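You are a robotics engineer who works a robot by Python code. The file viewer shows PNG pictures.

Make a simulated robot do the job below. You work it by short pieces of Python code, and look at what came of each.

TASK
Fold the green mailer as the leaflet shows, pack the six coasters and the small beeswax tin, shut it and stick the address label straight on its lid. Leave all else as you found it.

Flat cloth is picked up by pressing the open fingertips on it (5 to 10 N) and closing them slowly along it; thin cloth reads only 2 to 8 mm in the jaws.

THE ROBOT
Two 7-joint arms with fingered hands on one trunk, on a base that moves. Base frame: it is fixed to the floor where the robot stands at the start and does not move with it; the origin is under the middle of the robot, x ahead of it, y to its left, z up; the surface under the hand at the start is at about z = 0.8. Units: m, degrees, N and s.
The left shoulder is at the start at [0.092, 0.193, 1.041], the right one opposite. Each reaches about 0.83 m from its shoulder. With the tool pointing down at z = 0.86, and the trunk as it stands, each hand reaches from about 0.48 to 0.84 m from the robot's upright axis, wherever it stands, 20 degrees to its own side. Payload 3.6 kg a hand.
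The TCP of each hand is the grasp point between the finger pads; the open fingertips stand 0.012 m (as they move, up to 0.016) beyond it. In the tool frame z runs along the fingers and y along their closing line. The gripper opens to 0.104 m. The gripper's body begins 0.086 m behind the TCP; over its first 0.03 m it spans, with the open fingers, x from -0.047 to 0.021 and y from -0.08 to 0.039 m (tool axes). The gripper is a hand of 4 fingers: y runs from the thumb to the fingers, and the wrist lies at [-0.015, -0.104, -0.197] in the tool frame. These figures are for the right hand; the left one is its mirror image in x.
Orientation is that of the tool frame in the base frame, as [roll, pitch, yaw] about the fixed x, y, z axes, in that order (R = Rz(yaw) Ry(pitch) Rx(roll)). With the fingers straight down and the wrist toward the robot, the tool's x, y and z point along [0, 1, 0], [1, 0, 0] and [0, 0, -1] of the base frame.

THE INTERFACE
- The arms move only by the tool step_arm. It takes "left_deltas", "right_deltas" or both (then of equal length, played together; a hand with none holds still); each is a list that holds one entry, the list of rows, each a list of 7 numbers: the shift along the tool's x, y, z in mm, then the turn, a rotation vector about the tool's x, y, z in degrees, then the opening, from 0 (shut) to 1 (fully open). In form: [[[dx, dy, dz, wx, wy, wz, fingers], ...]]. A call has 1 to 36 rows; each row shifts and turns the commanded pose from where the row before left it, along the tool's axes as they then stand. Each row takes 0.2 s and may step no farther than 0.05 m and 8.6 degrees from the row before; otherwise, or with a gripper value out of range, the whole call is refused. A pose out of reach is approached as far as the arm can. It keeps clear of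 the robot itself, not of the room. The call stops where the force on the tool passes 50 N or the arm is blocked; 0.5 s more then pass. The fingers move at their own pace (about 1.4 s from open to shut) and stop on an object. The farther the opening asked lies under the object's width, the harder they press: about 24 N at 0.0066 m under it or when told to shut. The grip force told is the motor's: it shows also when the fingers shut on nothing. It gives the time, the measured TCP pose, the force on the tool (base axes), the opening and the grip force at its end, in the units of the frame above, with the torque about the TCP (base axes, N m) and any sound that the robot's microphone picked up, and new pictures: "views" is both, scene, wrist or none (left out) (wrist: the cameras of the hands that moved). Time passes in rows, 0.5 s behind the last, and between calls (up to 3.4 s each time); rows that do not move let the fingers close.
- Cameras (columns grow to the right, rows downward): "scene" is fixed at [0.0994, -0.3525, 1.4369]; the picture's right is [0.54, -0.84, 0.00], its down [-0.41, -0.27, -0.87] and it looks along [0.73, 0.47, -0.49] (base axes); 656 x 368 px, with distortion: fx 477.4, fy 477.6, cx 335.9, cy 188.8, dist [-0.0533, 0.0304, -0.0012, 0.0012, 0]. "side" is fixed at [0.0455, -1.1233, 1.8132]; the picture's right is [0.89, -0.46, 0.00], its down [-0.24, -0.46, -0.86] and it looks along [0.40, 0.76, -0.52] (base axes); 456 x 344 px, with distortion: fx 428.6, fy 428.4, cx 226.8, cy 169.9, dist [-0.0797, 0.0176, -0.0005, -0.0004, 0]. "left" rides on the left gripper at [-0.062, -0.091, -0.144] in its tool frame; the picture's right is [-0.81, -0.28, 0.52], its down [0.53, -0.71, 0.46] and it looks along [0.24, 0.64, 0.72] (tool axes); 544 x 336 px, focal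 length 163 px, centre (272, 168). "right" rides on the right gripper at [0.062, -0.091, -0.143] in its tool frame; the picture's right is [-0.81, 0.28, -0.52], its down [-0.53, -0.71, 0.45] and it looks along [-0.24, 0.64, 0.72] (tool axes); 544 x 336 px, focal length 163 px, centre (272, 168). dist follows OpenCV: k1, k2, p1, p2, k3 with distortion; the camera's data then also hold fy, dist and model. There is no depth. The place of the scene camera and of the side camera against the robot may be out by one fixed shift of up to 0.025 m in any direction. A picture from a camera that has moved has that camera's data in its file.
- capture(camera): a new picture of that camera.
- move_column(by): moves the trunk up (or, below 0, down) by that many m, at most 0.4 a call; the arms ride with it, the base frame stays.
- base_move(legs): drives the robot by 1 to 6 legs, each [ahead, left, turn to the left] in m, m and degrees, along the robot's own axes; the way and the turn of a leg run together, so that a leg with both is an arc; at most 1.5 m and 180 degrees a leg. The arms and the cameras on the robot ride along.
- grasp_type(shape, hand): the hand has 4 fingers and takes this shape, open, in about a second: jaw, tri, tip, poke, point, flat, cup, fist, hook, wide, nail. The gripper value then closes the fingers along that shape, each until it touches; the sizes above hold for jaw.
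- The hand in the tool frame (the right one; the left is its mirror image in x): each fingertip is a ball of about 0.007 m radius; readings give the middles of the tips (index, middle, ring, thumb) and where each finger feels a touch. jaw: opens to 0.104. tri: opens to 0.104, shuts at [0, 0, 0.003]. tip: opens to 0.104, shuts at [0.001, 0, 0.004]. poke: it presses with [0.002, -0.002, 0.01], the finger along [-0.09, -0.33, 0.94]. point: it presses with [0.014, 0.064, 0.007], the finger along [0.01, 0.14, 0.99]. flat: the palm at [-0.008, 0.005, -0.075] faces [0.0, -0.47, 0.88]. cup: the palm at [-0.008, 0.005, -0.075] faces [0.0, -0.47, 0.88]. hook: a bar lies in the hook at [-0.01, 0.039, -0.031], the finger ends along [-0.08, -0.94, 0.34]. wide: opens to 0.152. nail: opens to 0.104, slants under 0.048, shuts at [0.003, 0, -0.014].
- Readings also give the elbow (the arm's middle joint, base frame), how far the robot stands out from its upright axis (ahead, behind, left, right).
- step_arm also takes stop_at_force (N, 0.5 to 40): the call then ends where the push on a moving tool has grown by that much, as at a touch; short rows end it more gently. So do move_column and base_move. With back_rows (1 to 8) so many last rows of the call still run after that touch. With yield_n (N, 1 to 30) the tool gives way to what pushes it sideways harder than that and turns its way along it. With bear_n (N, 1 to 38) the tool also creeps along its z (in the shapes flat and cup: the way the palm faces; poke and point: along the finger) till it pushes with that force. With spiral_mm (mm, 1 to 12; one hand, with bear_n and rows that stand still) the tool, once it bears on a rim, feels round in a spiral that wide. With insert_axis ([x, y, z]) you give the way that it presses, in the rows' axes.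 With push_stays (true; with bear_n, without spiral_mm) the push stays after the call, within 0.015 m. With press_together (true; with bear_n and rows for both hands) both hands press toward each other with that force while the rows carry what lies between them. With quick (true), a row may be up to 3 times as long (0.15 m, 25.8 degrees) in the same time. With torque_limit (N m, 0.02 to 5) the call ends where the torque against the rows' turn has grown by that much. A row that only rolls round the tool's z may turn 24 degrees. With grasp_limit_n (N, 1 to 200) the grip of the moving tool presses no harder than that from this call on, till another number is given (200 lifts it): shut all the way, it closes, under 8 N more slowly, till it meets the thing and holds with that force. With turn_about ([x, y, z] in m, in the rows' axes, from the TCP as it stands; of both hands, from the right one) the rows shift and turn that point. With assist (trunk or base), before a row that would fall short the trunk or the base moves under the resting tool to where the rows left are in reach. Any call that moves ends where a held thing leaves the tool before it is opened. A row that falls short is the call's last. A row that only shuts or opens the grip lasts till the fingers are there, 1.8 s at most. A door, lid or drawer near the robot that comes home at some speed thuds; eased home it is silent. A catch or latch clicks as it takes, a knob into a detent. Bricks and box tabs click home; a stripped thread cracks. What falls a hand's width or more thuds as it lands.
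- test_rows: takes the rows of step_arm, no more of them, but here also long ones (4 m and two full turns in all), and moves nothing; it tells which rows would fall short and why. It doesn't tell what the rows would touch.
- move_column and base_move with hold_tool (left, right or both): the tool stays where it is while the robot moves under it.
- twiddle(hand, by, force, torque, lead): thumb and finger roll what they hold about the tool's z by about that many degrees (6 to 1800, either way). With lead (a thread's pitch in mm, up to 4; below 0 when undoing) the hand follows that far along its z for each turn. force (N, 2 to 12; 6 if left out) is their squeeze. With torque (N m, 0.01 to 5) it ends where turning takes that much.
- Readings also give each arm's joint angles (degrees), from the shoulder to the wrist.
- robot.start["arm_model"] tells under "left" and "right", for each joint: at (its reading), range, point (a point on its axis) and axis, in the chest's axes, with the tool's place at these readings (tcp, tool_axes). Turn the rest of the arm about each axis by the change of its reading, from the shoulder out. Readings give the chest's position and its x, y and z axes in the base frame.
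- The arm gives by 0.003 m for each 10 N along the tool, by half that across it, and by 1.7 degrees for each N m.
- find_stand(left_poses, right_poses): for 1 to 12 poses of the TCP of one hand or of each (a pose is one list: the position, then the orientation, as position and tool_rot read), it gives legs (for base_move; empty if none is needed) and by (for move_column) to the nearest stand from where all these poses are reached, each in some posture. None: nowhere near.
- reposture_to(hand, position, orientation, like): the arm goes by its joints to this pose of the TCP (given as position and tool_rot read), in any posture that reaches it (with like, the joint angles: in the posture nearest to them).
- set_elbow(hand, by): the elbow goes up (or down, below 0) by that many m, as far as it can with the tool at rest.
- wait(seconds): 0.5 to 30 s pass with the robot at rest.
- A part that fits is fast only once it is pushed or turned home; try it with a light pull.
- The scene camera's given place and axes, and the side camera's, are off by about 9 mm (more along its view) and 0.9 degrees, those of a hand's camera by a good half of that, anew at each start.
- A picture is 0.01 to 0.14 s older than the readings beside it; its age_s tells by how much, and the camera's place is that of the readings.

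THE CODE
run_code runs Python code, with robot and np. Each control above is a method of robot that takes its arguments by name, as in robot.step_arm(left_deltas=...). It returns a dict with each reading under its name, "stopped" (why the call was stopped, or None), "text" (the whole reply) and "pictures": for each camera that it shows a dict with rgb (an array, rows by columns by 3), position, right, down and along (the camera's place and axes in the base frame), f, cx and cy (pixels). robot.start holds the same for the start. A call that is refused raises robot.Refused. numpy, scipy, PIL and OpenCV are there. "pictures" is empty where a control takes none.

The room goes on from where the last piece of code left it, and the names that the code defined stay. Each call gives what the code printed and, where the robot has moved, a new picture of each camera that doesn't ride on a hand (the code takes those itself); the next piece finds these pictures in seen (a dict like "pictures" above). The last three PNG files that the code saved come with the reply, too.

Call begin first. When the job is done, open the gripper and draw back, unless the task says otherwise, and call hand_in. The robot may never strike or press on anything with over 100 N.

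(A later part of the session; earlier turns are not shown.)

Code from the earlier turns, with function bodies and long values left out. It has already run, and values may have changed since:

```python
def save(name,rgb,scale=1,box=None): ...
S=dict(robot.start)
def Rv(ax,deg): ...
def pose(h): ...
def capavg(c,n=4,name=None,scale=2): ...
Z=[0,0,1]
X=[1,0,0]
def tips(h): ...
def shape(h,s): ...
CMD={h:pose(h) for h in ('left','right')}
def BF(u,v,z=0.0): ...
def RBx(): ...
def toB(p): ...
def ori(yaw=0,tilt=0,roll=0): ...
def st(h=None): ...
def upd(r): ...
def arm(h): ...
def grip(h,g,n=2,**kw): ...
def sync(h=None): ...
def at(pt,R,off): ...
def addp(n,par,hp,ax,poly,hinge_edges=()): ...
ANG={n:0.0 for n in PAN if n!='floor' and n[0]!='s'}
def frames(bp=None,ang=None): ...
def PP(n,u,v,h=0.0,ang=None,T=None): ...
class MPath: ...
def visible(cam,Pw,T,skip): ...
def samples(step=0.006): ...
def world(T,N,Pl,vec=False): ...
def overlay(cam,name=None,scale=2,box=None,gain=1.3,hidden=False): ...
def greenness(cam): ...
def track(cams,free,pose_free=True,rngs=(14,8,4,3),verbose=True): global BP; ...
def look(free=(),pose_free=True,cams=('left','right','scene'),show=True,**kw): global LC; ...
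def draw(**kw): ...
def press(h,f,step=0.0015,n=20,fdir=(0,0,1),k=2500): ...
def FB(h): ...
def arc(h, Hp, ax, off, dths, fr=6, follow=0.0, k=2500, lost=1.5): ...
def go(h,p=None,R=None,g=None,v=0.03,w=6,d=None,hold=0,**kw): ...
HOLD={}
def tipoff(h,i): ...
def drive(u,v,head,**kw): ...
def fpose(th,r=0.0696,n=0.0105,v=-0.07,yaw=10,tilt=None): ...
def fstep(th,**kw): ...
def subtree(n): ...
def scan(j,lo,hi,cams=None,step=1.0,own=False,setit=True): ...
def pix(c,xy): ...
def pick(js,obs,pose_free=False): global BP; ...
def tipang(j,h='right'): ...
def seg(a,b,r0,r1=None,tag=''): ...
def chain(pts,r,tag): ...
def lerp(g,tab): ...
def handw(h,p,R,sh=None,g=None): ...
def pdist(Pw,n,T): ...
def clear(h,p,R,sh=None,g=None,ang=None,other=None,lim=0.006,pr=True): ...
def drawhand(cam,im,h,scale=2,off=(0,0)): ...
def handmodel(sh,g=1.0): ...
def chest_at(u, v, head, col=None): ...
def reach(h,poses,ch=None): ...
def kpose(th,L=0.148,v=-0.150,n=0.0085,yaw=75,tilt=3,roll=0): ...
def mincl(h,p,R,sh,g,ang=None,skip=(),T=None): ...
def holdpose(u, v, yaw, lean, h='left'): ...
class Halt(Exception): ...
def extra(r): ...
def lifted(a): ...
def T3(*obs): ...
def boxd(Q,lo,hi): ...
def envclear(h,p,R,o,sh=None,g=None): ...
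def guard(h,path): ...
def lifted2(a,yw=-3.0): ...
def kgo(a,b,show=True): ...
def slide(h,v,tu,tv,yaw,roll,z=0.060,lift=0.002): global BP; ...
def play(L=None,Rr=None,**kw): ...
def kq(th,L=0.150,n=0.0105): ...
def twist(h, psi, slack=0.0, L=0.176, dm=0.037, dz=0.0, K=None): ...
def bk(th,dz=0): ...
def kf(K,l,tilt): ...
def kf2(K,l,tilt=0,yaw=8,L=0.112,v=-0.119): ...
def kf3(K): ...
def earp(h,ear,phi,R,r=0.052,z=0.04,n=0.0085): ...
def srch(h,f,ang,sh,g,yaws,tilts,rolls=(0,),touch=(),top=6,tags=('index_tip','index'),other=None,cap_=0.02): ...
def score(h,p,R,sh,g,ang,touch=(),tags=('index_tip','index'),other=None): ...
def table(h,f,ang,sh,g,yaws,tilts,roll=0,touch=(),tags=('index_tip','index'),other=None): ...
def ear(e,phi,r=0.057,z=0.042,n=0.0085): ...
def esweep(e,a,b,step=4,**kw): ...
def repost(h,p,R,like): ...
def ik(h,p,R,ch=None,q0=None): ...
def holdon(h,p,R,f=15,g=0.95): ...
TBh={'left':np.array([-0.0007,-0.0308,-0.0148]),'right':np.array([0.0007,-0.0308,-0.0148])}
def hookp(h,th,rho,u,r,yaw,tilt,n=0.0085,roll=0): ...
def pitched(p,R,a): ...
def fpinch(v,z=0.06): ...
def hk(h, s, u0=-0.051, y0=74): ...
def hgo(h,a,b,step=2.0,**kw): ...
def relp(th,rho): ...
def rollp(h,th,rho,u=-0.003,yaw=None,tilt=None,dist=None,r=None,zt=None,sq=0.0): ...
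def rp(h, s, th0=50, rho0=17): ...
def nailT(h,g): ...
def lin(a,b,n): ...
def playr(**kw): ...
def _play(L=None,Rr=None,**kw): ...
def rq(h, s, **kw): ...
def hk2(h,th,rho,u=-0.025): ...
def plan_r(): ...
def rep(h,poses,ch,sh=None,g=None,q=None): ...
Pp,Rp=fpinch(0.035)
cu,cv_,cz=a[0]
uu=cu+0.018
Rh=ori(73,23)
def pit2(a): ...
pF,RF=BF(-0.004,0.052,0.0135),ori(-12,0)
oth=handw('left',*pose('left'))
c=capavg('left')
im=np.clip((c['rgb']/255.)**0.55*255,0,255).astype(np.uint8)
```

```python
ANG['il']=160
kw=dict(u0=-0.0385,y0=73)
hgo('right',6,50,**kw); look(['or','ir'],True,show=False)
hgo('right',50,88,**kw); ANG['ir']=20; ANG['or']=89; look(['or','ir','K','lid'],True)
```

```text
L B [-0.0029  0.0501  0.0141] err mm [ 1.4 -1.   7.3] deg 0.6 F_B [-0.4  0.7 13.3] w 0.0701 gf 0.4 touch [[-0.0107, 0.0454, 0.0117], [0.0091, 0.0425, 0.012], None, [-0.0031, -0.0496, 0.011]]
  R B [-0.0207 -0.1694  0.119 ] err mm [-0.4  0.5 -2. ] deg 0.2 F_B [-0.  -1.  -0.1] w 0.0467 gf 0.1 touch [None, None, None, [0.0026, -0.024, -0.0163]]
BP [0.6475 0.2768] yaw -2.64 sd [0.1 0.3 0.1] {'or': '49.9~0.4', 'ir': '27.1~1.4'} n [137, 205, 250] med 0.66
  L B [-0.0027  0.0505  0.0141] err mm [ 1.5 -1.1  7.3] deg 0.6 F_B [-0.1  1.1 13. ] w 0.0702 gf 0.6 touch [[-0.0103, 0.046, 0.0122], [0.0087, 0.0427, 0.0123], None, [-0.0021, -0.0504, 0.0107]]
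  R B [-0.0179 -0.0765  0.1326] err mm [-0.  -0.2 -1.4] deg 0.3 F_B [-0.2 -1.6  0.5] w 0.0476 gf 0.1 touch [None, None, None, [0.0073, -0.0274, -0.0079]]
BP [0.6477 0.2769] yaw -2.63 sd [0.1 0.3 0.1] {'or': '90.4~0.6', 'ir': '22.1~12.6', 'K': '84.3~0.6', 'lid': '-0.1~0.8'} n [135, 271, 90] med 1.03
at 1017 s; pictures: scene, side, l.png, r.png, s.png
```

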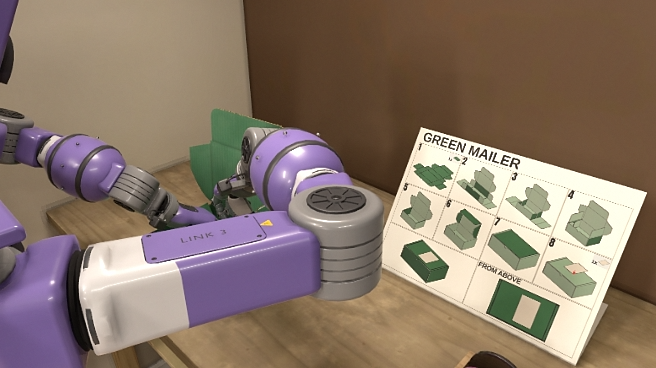

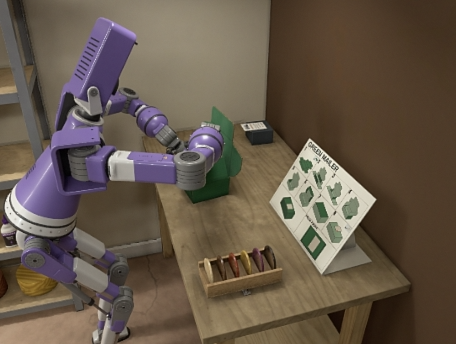

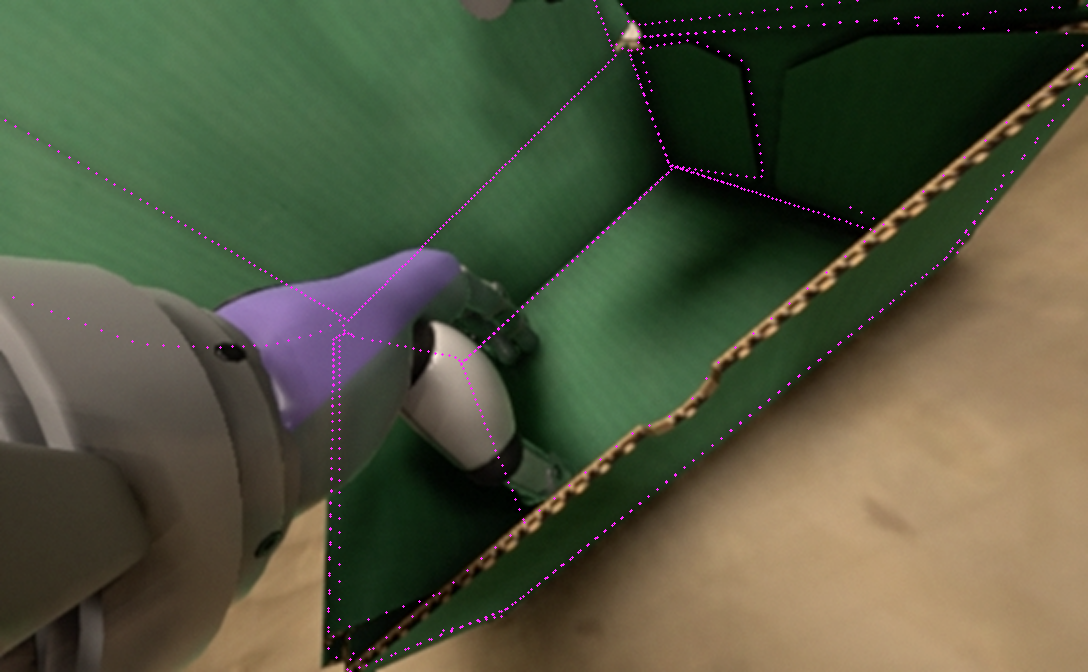

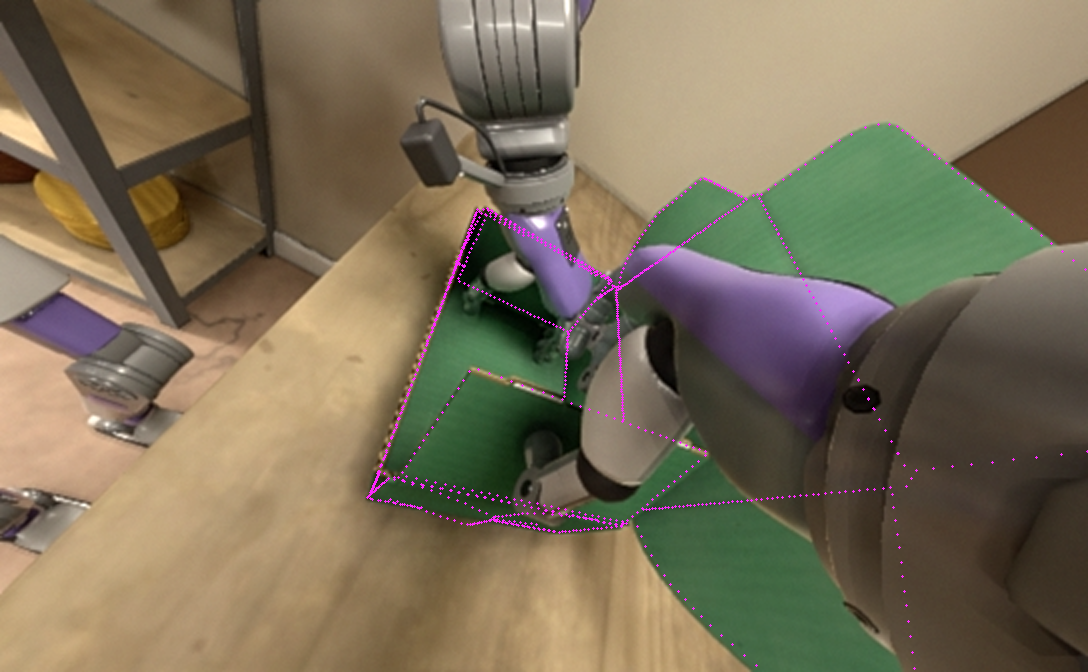

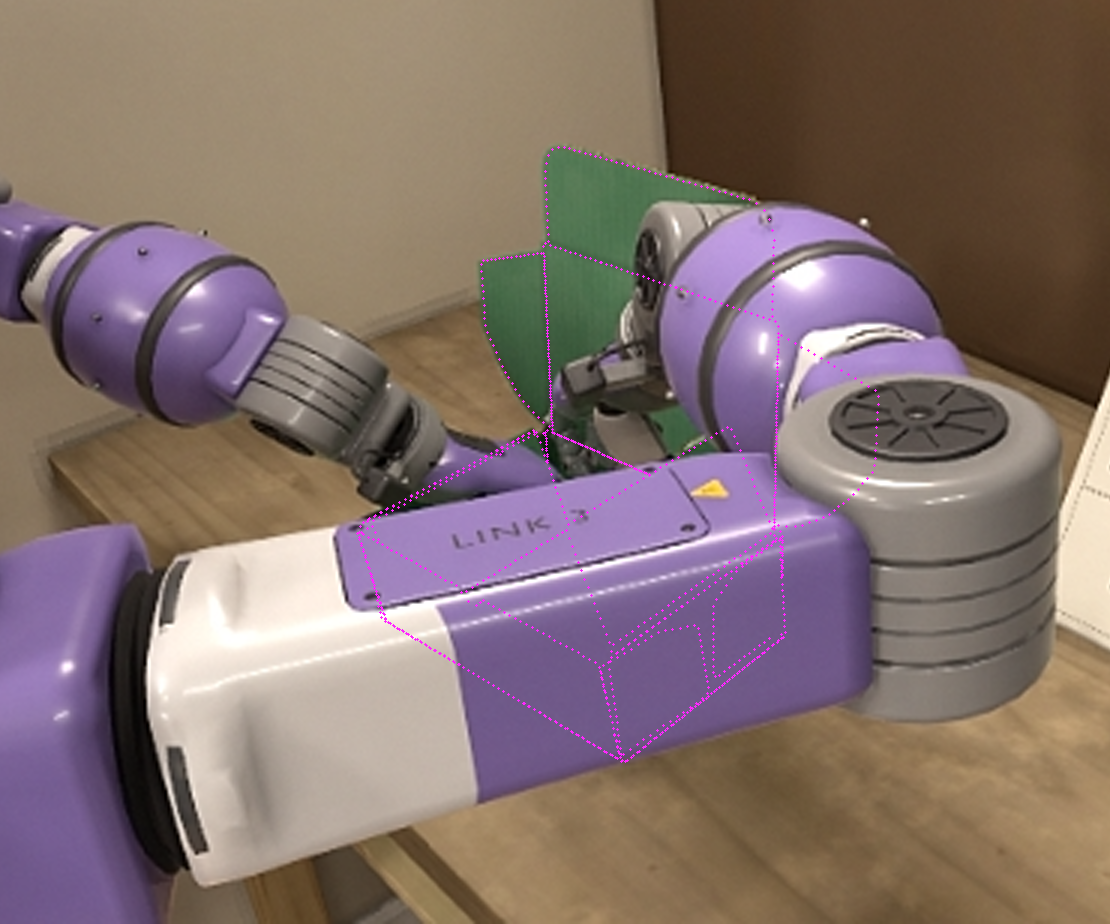

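```python
pa=[hk2('right',*x) for x in lin([90,24],[90,110],26)]
playr(Rr=pa+[pa[-1]]*2); st()
if FB('left')[2]<10 if 'left_mean force' in S else True: sync(); press('left',15)
pa=[hk2('right',*x) for x in np.vstack([lin([88,110],[78,88],7),lin([78,88],[56,57],10),lin([56,57],[51,49],3)])]
playr(Rr=pa+[pa[-1]]*2); st()
go('right',d=RBx()@np.array([0,0.0,0.045]),v=0.015)
ANG.update({'or':56,'ir':62,'eFr':84,'eKr':87}); look(['or','ir','K','lid'],True)
```

```text
STOPPED: stopped in row 28 (right hand): the held thing left the tool; the commanded pose is now the measured one
  L B [-0.0033  0.0517  0.0149] err mm [0.1 0.6 1.6] deg 0.3 F_B [-0.6  0.4  1.9] w 0.0701 gf 0.7 touch [None, [0.0084, 0.0435, 0.0117], [0.0342, 0.043, -0.0008], [-0.0041, -0.0489, 0.0115]]
  R B [-0.0226 -0.0478  0.059 ] err mm [0.1 0.5 0.9] deg 0.2 F_B [ 0.1 -0.4  1.4] w 0.0122 gf 0.0 touch [None, None, None, [0.0008, -0.0143, -0.0059]]
  L B [-0.0026  0.0496  0.015 ] err mm [ 0.8 -1.5  8. ] deg 0.3 F_B [-0.8  1.5 15. ] w 0.0701 gf 0.7 touch [None, [0.0087, 0.0413, 0.0116], None, [-0.0031, -0.0503, 0.0101]]
  L B [-0.0026  0.0495  0.015 ] err mm [ 0.8 -1.6  8. ] deg 0.3 F_B [-0.3  1.3 14.6] w 0.0701 gf 0.5 touch [None, [0.0086, 0.0409, 0.0132], None, [-0.0029, -0.0519, 0.0093]]
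  R B [-0.0179 -0.1411  0.1224] err mm [0.  0.2 1.5] deg 0.2 F_B [-0.1 -0.1  0.3] w 0.0426 gf 0.0 touch None
BP [0.6481 0.279 ] yaw -2.74 sd [0.1 0.3 0.1] {'or': '53.4~0.3', 'ir': '79.2~3.5', 'K': '84.8~0.6', 'lid': '-0.0~0.9'} n [137, 331, 144] med 0.70
at 1033 s; pictures: scene, side, l.png, r.png, s.png
```

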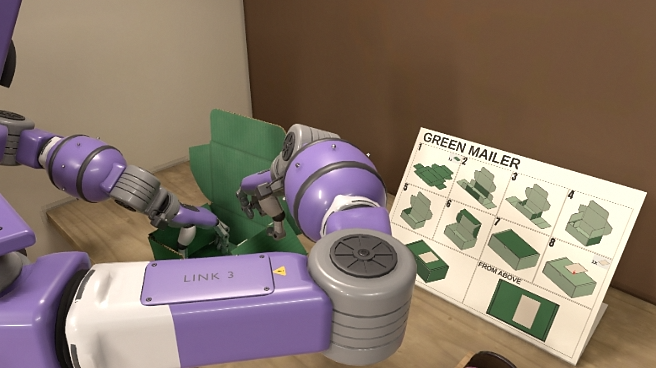

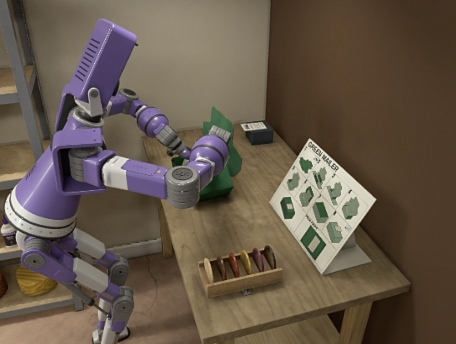

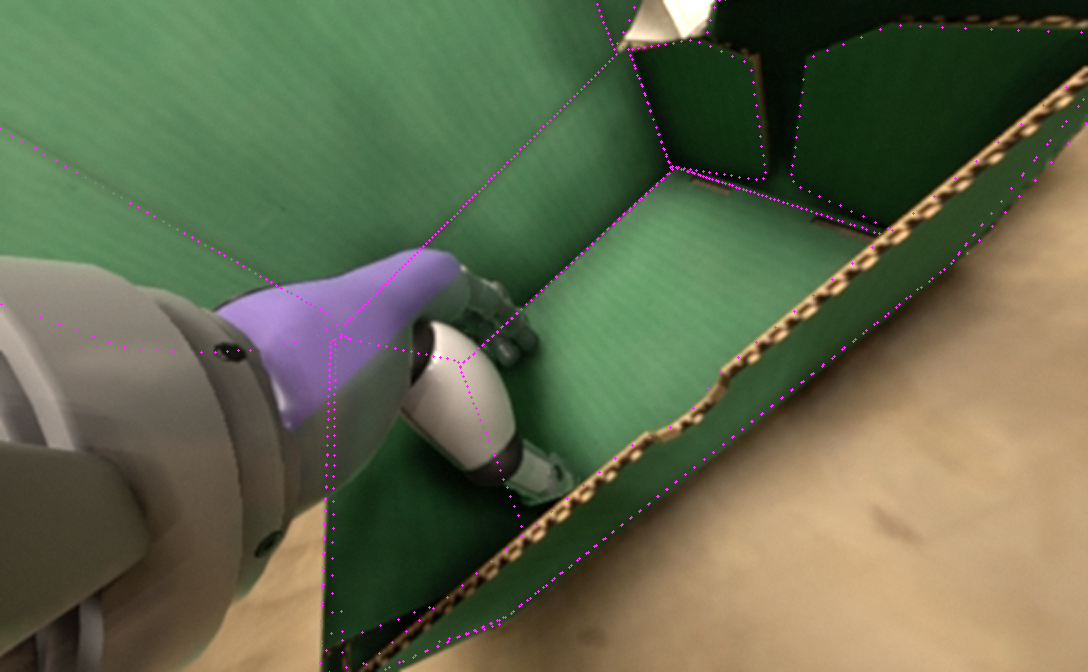

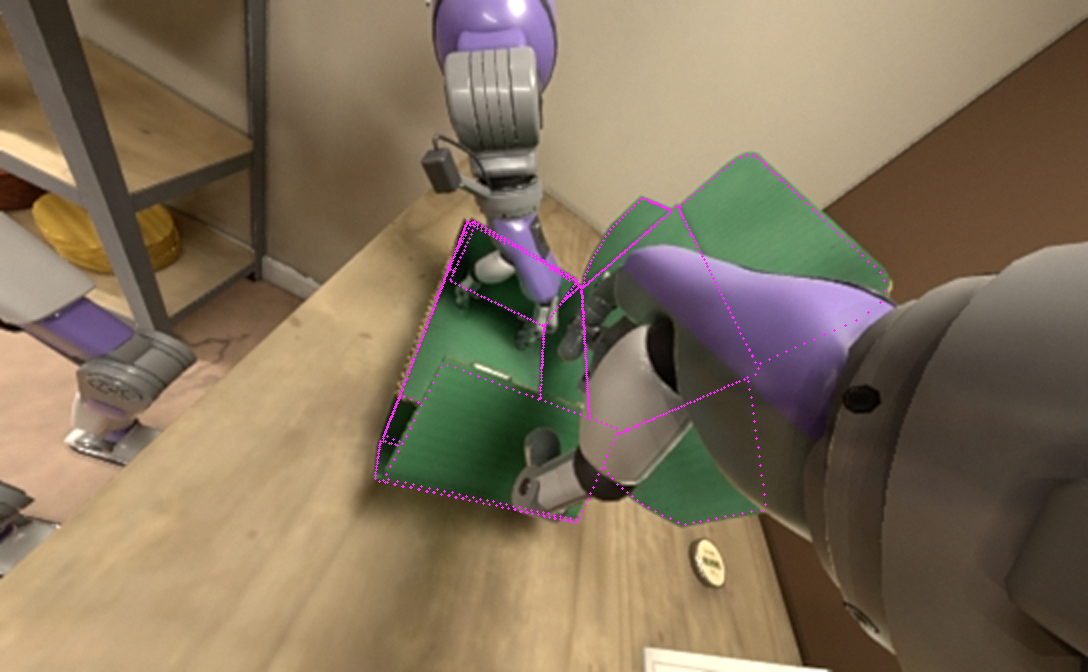

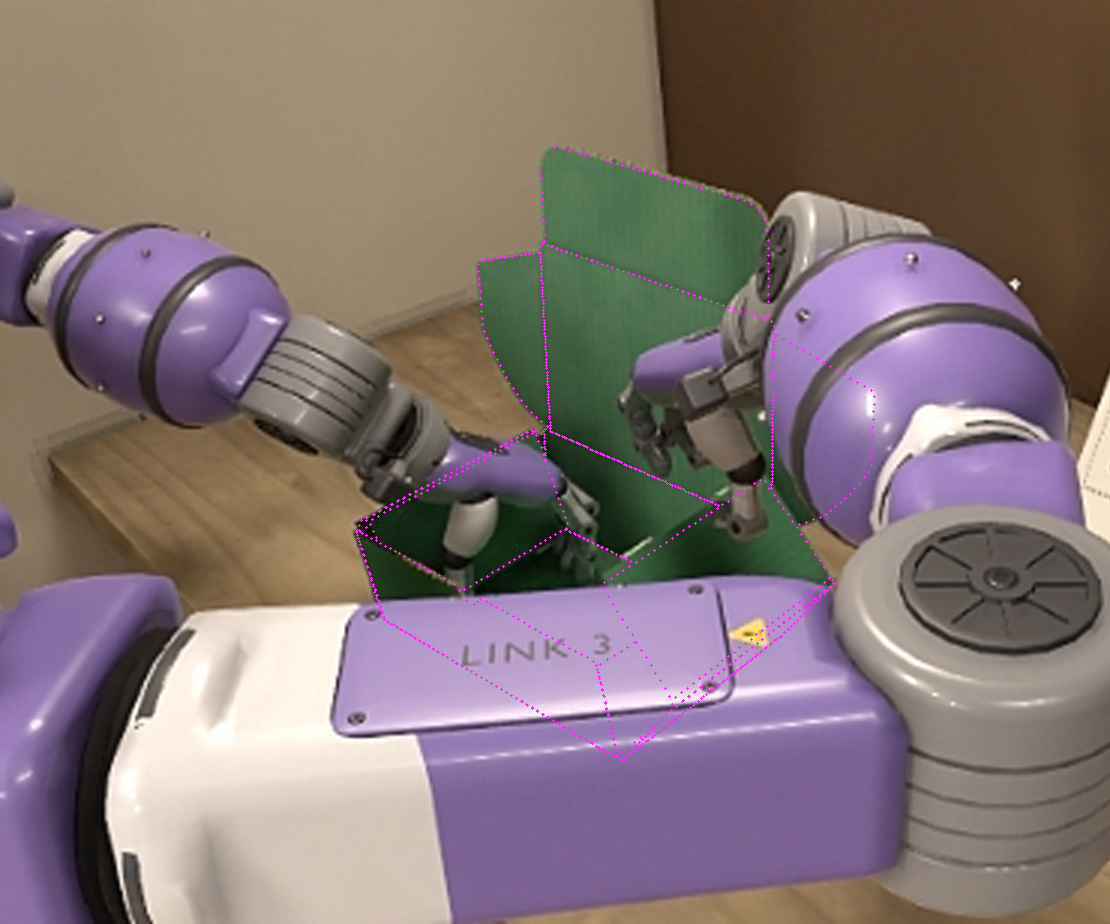

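```python
def snd(r):
    L=[l for l in r['text'].split('\n') if not l.startswith(('left_','right_','time','left joints','right joints','trunk','robot x','stands','chest','stops so'))]
    if L: print('   TXT',L)
_upd0=upd
def upd(r):
    snd(r); return _upd0(r)
go('right',BF(-0.025,-0.195,0.185),ori(76,15),v=0.015); shape('right','jaw')
(p,R,g),_,_=rq('right',54); go('right',p+RBx()@np.array([0,-0.01,0.03]),R,g=g,v=0.015); go('right',p,R,v=0.008,hold=1); st('right')
pa=[rq('right',s)[0] for s in lin(54,150,40)]; playr(Rr=pa+[pa[-1]]*3); st()
for a,b in [(150,160),(160,168),(168,174),(174,180)]:
    pa=[rq('right',s)[0] for s in lin(a,b,5)]; playr(Rr=pa+[pa[-1]]*3); print(b); st('right')
ANG.update({'or':90,'ir':180,'eFr':90,'eKr':90}); look(None)
```

```text
R B [-0.0237 -0.1896  0.1178] err mm [-0.4  0.6 -0.2] deg 0.1 F_B [-0.4  0.2 -0.7] w 0.0773 gf 0.1 touch None
  L B [-0.003   0.0474  0.0149] err mm [ 0.7 -1.6  7.9] deg 0.2 F_B [-0.1  1.5 14.2] w 0.07 gf 0.6 touch [None, [0.0089, 0.0418, 0.0111], [0.0344, 0.0443, -0.0023], [-0.0027, -0.0498, 0.0104]]
  R B [-0.0129 -0.1034  0.042 ] err mm [1.1 0.7 1. ] deg 0.3 F_B [-0.  -5.3  3.8] w 0.0362 gf 0.9 touch [[0.0054, 0.0175, 0.0061], None, [-0.0269, 0.0161, 0.0032], [0.0003, -0.0208, 0.0035]]
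160
  R B [-0.0142 -0.1081  0.0385] err mm [-0.2  0.1  0.3] deg 0.1 F_B [ 0.7 -2.4  2.1] w 0.0289 gf 8.7 touch [[0.0062, 0.0135, 0.0046], None, None, [0.0001, -0.0163, 0.0028]]
168
  R B [-0.014  -0.1122  0.0375] err mm [-0.  -0.6  1. ] deg 0.3 F_B [ 0.1 -3.9  2.6] w 0.0227 gf 10.5 touch [[0.0062, 0.0098, 0.004], None, None, [-0.0002, -0.0138, 0.0037]]
174
  R B [-0.0133 -0.1132  0.0373] err mm [0.7 1.2 1.8] deg 0.4 F_B [ 0.2 -1.2  3.9] w 0.0177 gf 13.5 touch [[0.006, 0.0098, 0.004], [-0.011, 0.0091, 0.0045], [-0.028, 0.0081, 0.0003], [-0.0002, -0.012, 0.0031]]
180
  R B [-0.0136 -0.1157  0.0365] err mm [0.4 1.4 1.6] deg 0.2 F_B [-0.1 -0.1  3.4] w 0.0158 gf 23.7 touch [[0.0057, 0.008, 0.0024], [-0.0095, 0.0078, 0.0036], [-0.0276, 0.008, 0.0003], [-0.0001, -0.0093, 0.0024]]
at 1056 s; pictures: scene, side, l.png, r.png, s.png
```

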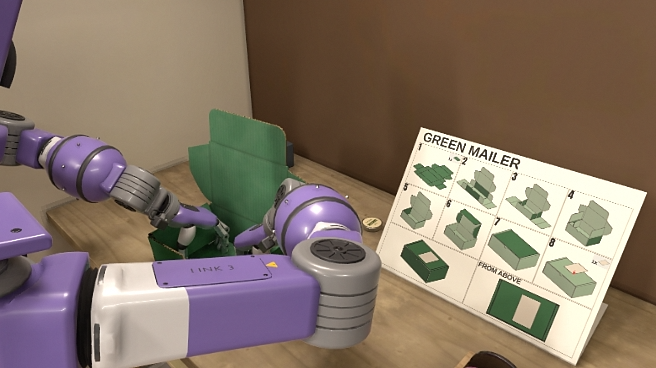

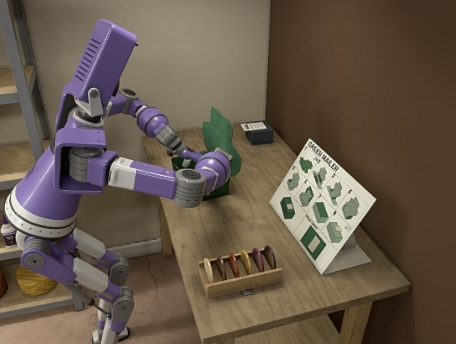

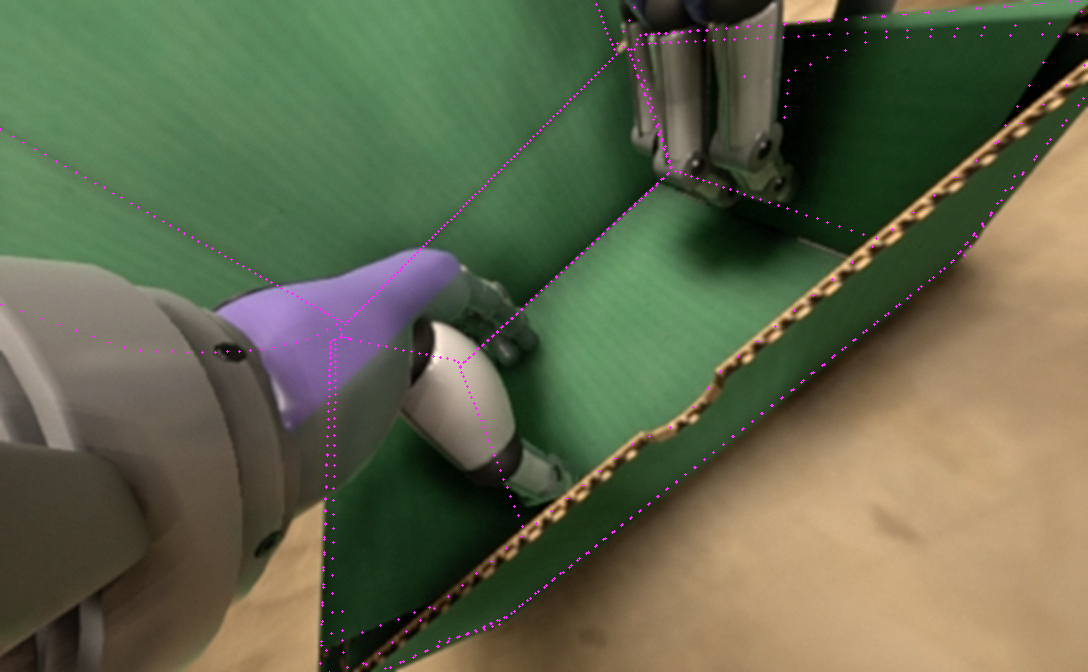

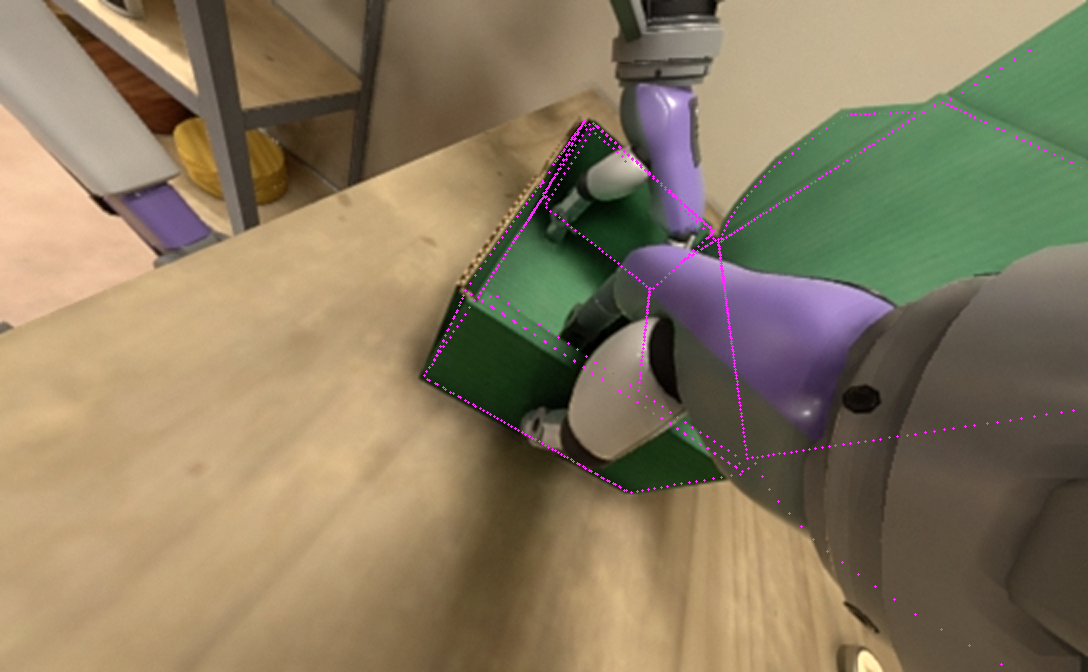

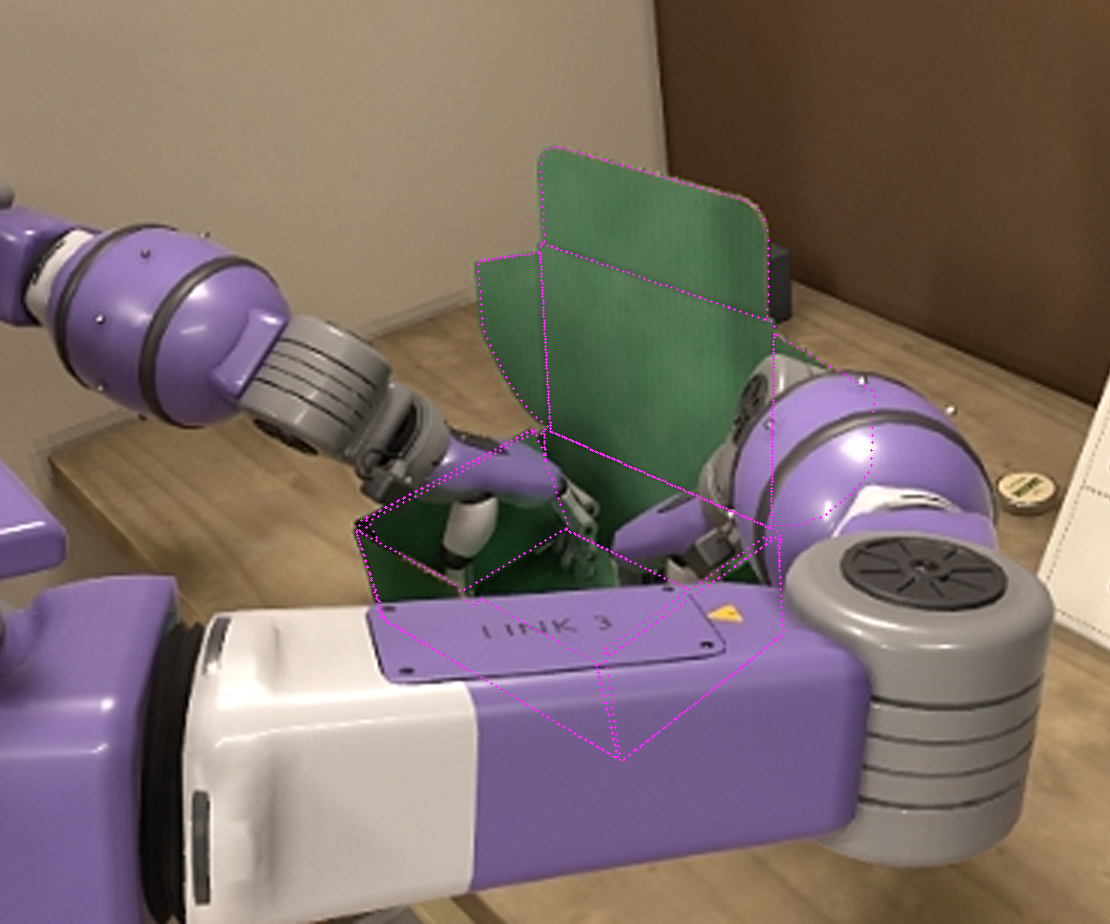

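```python
grip('right',0.0,3); st('right')
for i in range(6):
    go('right',d=[0,0,-0.002],v=0.002,hold=3); st('right')
    if FB('right')[2]>24: break
c=capavg('left'); im=np.clip((c['rgb']/255.)**0.6*255,0,255).astype(np.uint8); save('l.png',im,4,(290,0,544,170))
```

```text
R B [-0.0136 -0.1161  0.0364] err mm [0.4 1.  1.5] deg 0.0 F_B [ 0.2 -0.5  3.4] w 0.0158 gf 24.5 touch [[0.0056, 0.0081, 0.0027], [-0.0099, 0.0071, 0.003], [-0.0274, 0.0071, 0.0], [0.0001, -0.0095, 0.0015]]
  R B [-0.0144 -0.1156  0.0367] err mm [-0.4  1.6  3.8] deg 0.2 F_B [-0.5 -0.6  5.1] w 0.0162 gf 23.9 touch [[0.005, 0.0072, 0.0022], [-0.0111, 0.0075, 0.0031], [-0.0269, 0.0072, -0.0002], [-0.001, -0.0091, 0.0019]]
  R B [-0.0143 -0.1156  0.0362] err mm [-0.3  1.6  5.3] deg 0.2 F_B [-1.3 -1.7  9.5] w 0.0163 gf 24.3 touch [[0.0052, 0.0069, 0.0029], [-0.0095, 0.0068, 0.0023], [-0.027, 0.0073, 0.0002], [-0.0003, -0.0075, 0.0021]]
  R B [-0.014  -0.1157  0.0354] err mm [0.  1.4 6.5] deg 0.2 F_B [-1.1 -3.1 12.9] w 0.0163 gf 23.7 touch [[0.0051, 0.0072, 0.0033], [-0.0098, 0.008, 0.0015], [-0.027, 0.0053, -0.0003], [-0.0004, -0.0089, 0.002]]
  R B [-0.014  -0.1156  0.0349] err mm [0.  1.5 8. ] deg 0.4 F_B [-1.5 -3.7 16. ] w 0.0164 gf 23.8 touch [[0.0053, 0.0059, 0.0018], [-0.0101, 0.0065, 0.0015], [-0.0265, 0.0062, -0.0013], [-0.0002, -0.0088, 0.0015]]
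  R B [-0.0136 -0.1156  0.0349] err mm [ 0.4  1.5 10. ] deg 0.4 F_B [-1.4 -4.1 19.3] w 0.0158 gf 24.6 touch [[0.0052, 0.0064, 0.0028], [-0.0112, 0.0066, 0.0022], [-0.0277, 0.0069, -0.0013], [-0.0007, -0.0101, 0.002]]
  R B [-0.013  -0.1167  0.0343] err mm [ 1.   0.5 11.4] deg 0.4 F_B [-1.8 -5.4 22.9] w 0.0159 gf 24.3 touch [[0.0057, 0.0052, 0.0031], [-0.0105, 0.0059, 0.0029], [-0.0269, 0.0051, -0.0007], [0.0003, -0.0089, 0.0024]]
at 1062 s; pictures: scene, side, l.png
```

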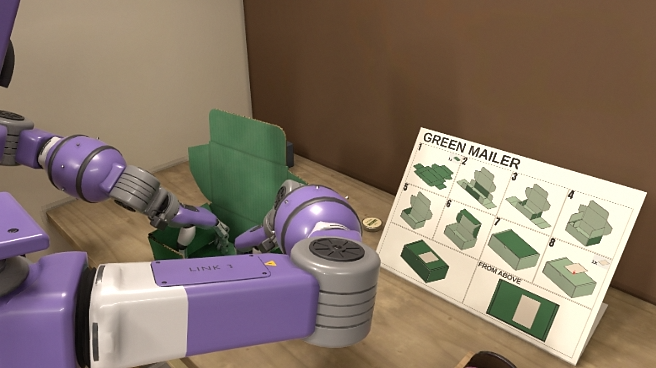

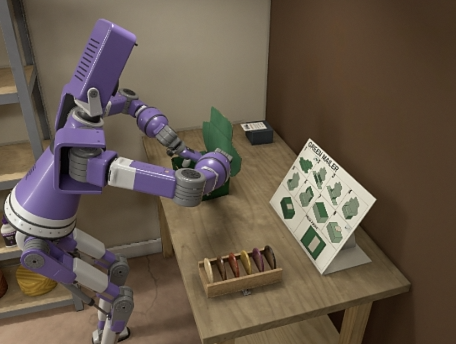

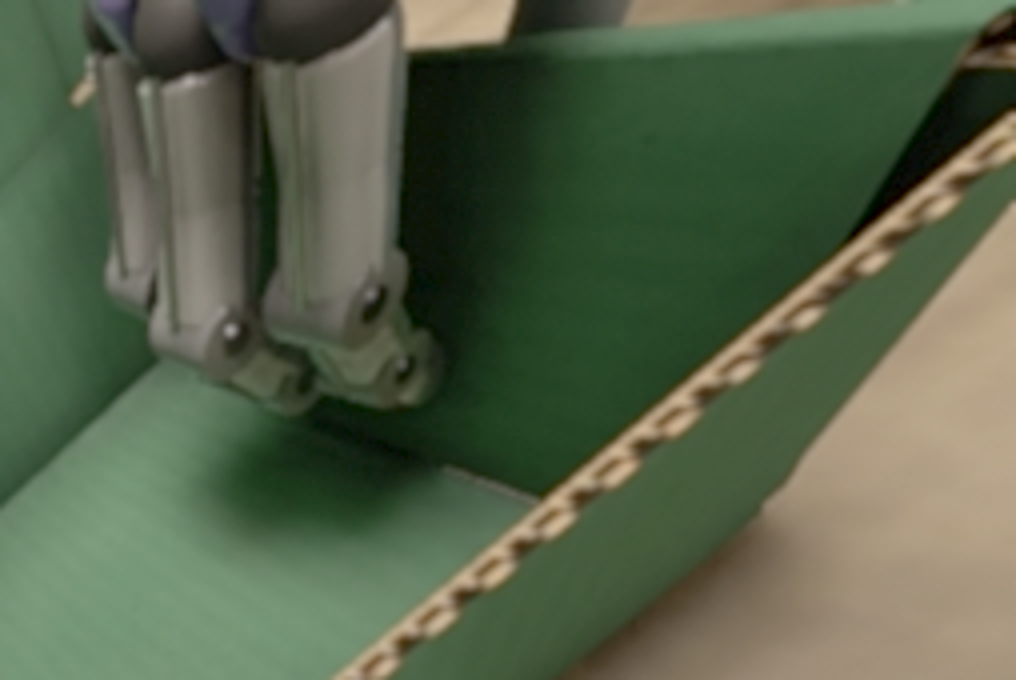

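```python
go('right',d=[0,0,0.0125],v=0.003,hold=3); st()
p0,R0=CMD['right']; tb=p0+R0@np.array([0,-0.0155,0.002])
for a in [4,8,12,16]:
    R=Rv(RBx()@X,a)@R0; go('right',at(tb,R,[0,-0.0155,0.002]),R,w=1.5,hold=3); print(a); st('right')
    if S['right_gripper_width']<0.011: break
c=capavg('left'); im=np.clip((c['rgb']/255.)**0.6*255,0,255).astype(np.uint8); save('l.png',im,4,(290,0,544,170))
```

```text
L B [-0.002   0.0483  0.0152] err mm [ 1.7 -0.6  8.2] deg 0.3 F_B [-0.5  2.1 13.7] w 0.0702 gf 0.8 touch [None, [0.0088, 0.0421, 0.0114], None, [-0.0022, -0.0507, 0.0095]]
  R B [-0.0127 -0.1186  0.0358] err mm [ 1.3 -1.4  0.4] deg 0.2 F_B [ 0.7 -6.   0.5] w 0.012 gf 23.9 touch [[0.006, 0.0042, 0.0019], [-0.0117, 0.0044, 0.0022], None, [-0.0002, -0.005, 0.001]]
4
  R B [-0.0127 -0.1189  0.036 ] err mm [ 1.3 -1.6 -0.5] deg 0.5 F_B [-1.  -5.3 -0.2] w 0.0117 gf 24.2 touch [[0.0053, 0.0037, 0.0017], [-0.0106, 0.0047, 0.0017], [-0.0274, 0.0052, -0.0025], [0.0001, -0.0044, 0.0004]]
8
  R B [-0.0131 -0.1181  0.0355] err mm [ 0.9 -0.5 -2. ] deg 0.6 F_B [ 0.8 -4.  -0.2] w 0.0108 gf 24.0 touch [[0.007, 0.0036, 0.0023], [-0.0115, 0.0042, 0.0026], [-0.0273, 0.0048, -0.0022], [0.0011, -0.0052, 0.0021]]
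at 1066 s; pictures: scene, side, l.png
```

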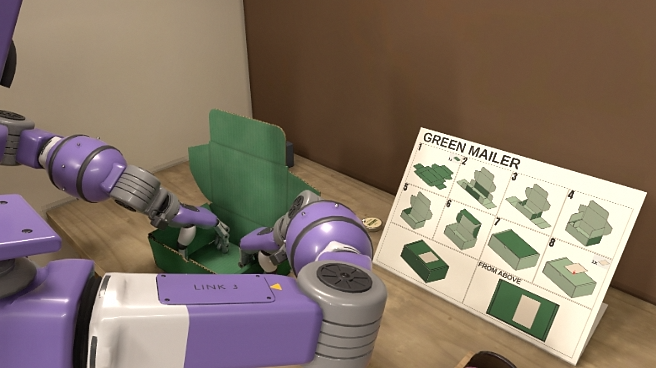

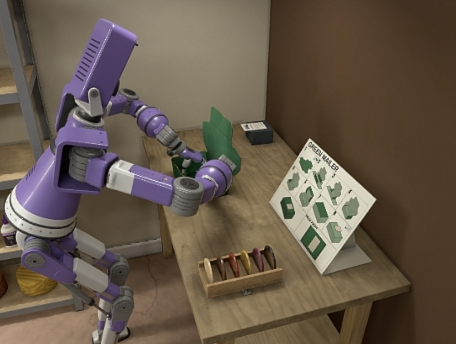

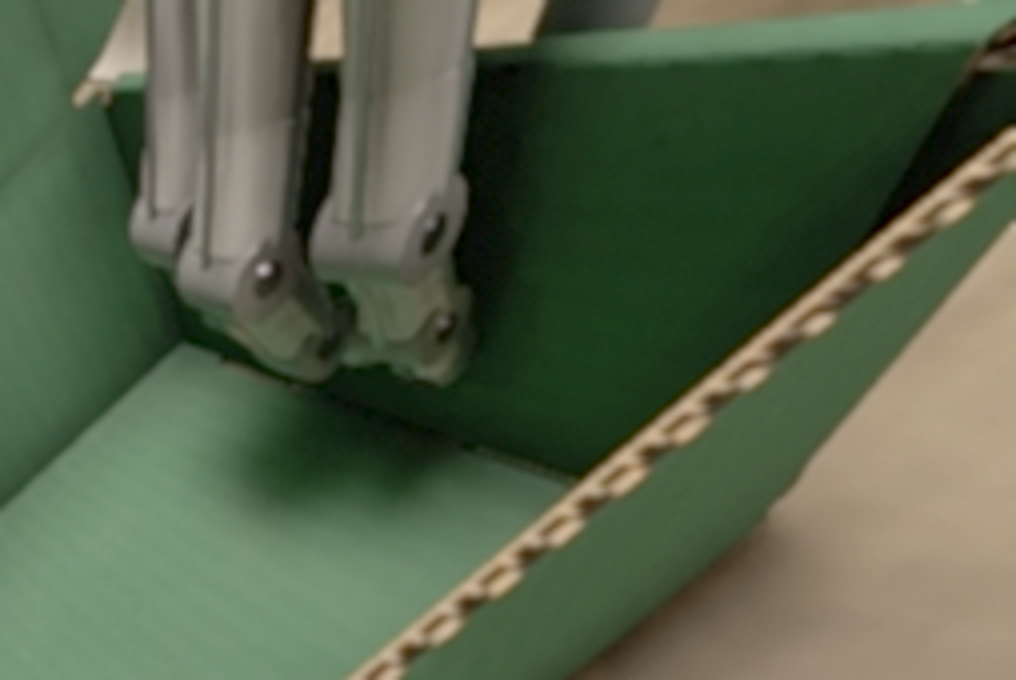

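```python
go('right',d=RBx()@np.array([0,-0.0015,0.0]),v=0.002,hold=3); st('right')
R=ori(90,0); go('right',at(CMD['right'][0]+CMD['right'][1]@np.array([0,-0.010,0.002]),R,[0,-0.010,0.002]),R,w=2,hold=3); st('right')
for i in range(4):
    go('right',d=[0,0,-0.0025],v=0.002,hold=3); st('right')
    if FB('right')[2]>18: break
c=capavg('left'); im=np.clip((c['rgb']/255.)**0.6*255,0,255).astype(np.uint8); save('l0.png',im,4,(290,0,544,170))
go('right',d=[0,0,0.008],v=0.003,hold=2)
for g in [0.13,0.2,0.35]:
    grip('right',g,3); st('right')
go('right',d=[0,0,0.08],v=0.012)
c=capavg('left'); im=np.clip((c['rgb']/255.)**0.6*255,0,255).astype(np.uint8); save('l.png',im,4,(290,0,544,170))
```

```text
R B [-0.0129 -0.1184  0.036 ] err mm [ 1.1  0.7 -1.5] deg 0.4 F_B [ 0.3 -2.4  0. ] w 0.01 gf 24.4 touch [[0.0076, 0.0035, 0.0017], [-0.0114, 0.0046, 0.0024], [-0.0266, 0.0041, -0.0012], [0.0004, -0.0055, 0.0027]]
  R B [-0.0139 -0.1189  0.0363] err mm [ 0.1 -0.2  0. ] deg 0.1 F_B [-0.1 -3.1  0.4] w 0.0095 gf 23.7 touch [[0.0069, 0.0047, 0.0036], [-0.0096, 0.0039, 0.0021], [-0.0268, 0.0038, -0.0014], [0.0014, -0.0056, 0.0016]]
  R B [-0.014 -0.119  0.036] err mm [-0.  -0.2  2.2] deg 0.3 F_B [ 0.1 -3.1  1.4] w 0.0095 gf 23.9 touch [[0.007, 0.0032, 0.0028], [-0.0106, 0.0043, 0.002], [-0.0262, 0.0037, -0.0011], [0.0006, -0.006, 0.0022]]
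  R B [-0.0141 -0.1186  0.0349] err mm [-0.1  0.2  3.6] deg 0.3 F_B [-0.7 -4.   5.6] w 0.0099 gf 24.6 touch [[0.0076, 0.0031, 0.002], [-0.0094, 0.0034, 0.0021], [-0.0273, 0.0042, -0.0018], [0.0007, -0.0061, 0.0009]]
  R B [-0.0141 -0.1185  0.0346] err mm [-0.1  0.3  5.8] deg 0.4 F_B [-0.6 -4.1  9.3] w 0.0099 gf 23.9 touch [[0.0071, 0.0035, 0.0019], [-0.0099, 0.0032, 0.0014], [-0.0266, 0.0041, -0.0005], [0.0007, -0.0056, 0.002]]
  R B [-0.0133 -0.1168  0.0339] err mm [0.7 1.9 7.6] deg 0.4 F_B [-1.5 -4.4 13.5] w 0.0097 gf 23.7 touch [[0.0055, 0.0033, 0.0022], [-0.0101, 0.0027, 0.0011], [-0.0261, 0.0031, -0.0011], [0.0004, -0.0056, 0.0022]]
  R B [-0.0141 -0.1181  0.0353] err mm [-0.1  0.7  1. ] deg 0.1 F_B [-0.4 -0.8  0.6] w 0.0161 gf 0.6 touch [[0.0059, 0.0036, 0.0023], None, None, [0.0004, -0.0067, 0.0019]]
  R B [-0.0131 -0.1181  0.0353] err mm [0.9 0.6 1. ] deg 0.1 F_B [ 0.  -0.1 -0.1] w 0.0197 gf 0.0 touch None
  R B [-0.0131 -0.118   0.0353] err mm [0.9 0.7 1. ] deg 0.1 F_B [-0.   0.  -0.2] w 0.0349 gf 0.0 touch None
at 1080 s; pictures: scene, side, l0.png, l.png
```

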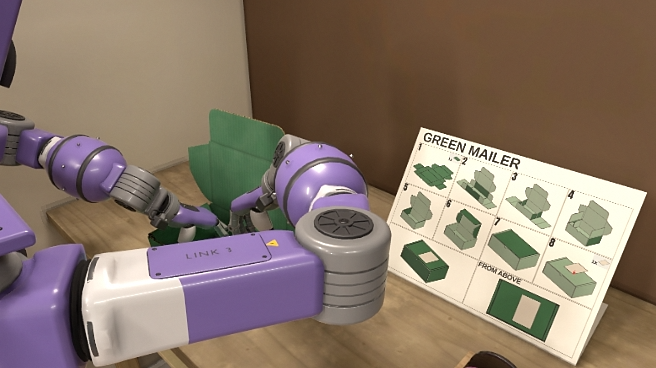

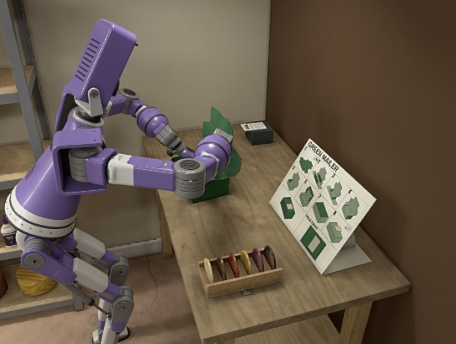

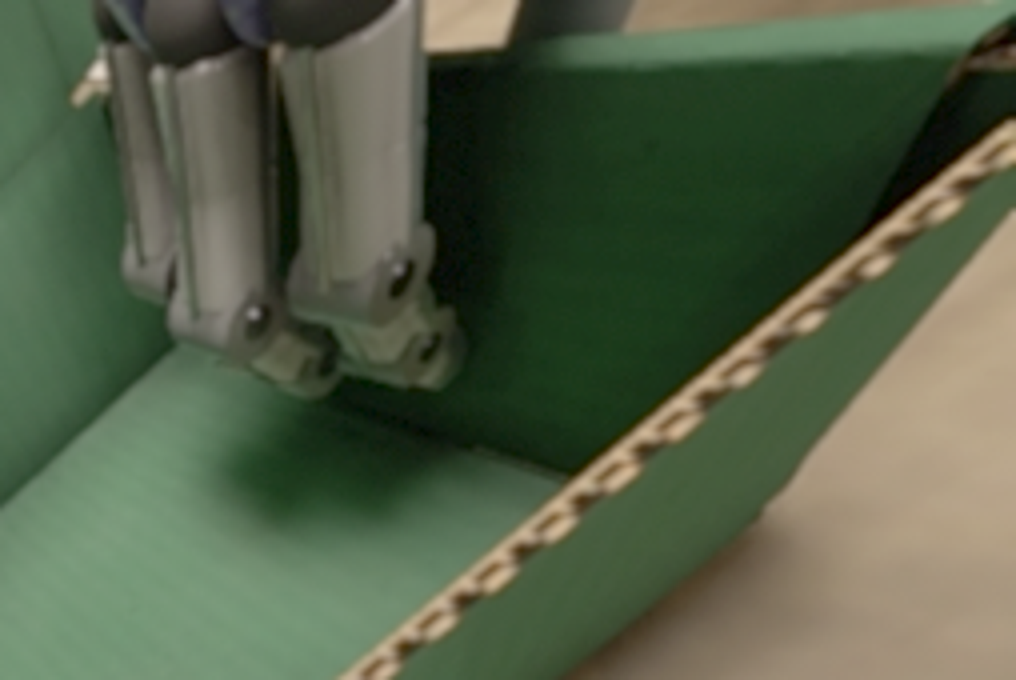

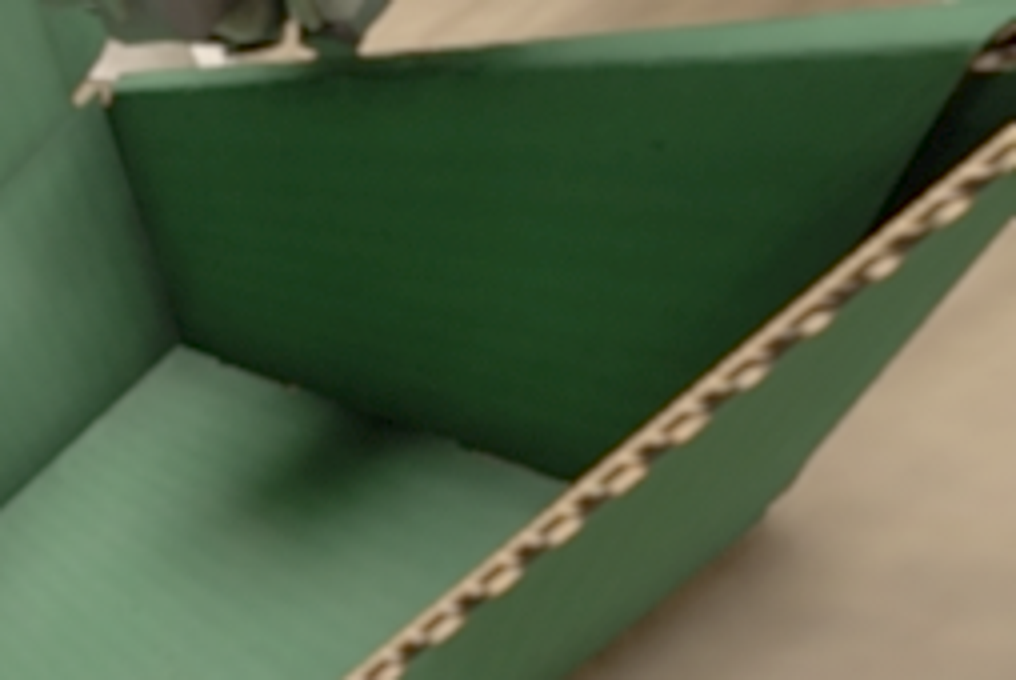

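```python
go('right',BF(-0.02,-0.17,0.16),ori(50,0),v=0.02)
sync(); go('left',d=[0,0,0.012],v=0.004); go('left',d=RBx()@np.array([0,-0.02,0.002]),v=0.006); go('left',d=[0,0,0.11],v=0.02)
go('left',BF(-0.015,0.10,0.15),ori(-75,5),v=0.02); arm('left')
look(['K','lid'],True)
```

```text
left q [108.5, 75.8, -81.4, 112.1, 112.1, -54.5, -39.7] elbowT [0.28  0.75  1.139]
BP [0.6556 0.2798] yaw -2.72 sd [0.3 0.3 0.1] {'K': '88.8~1.8', 'lid': '-2.7~2.5'} n [306, 304, 162] med 1.07
at 1089 s; pictures: scene, side, l.png, r.png, s.png
```

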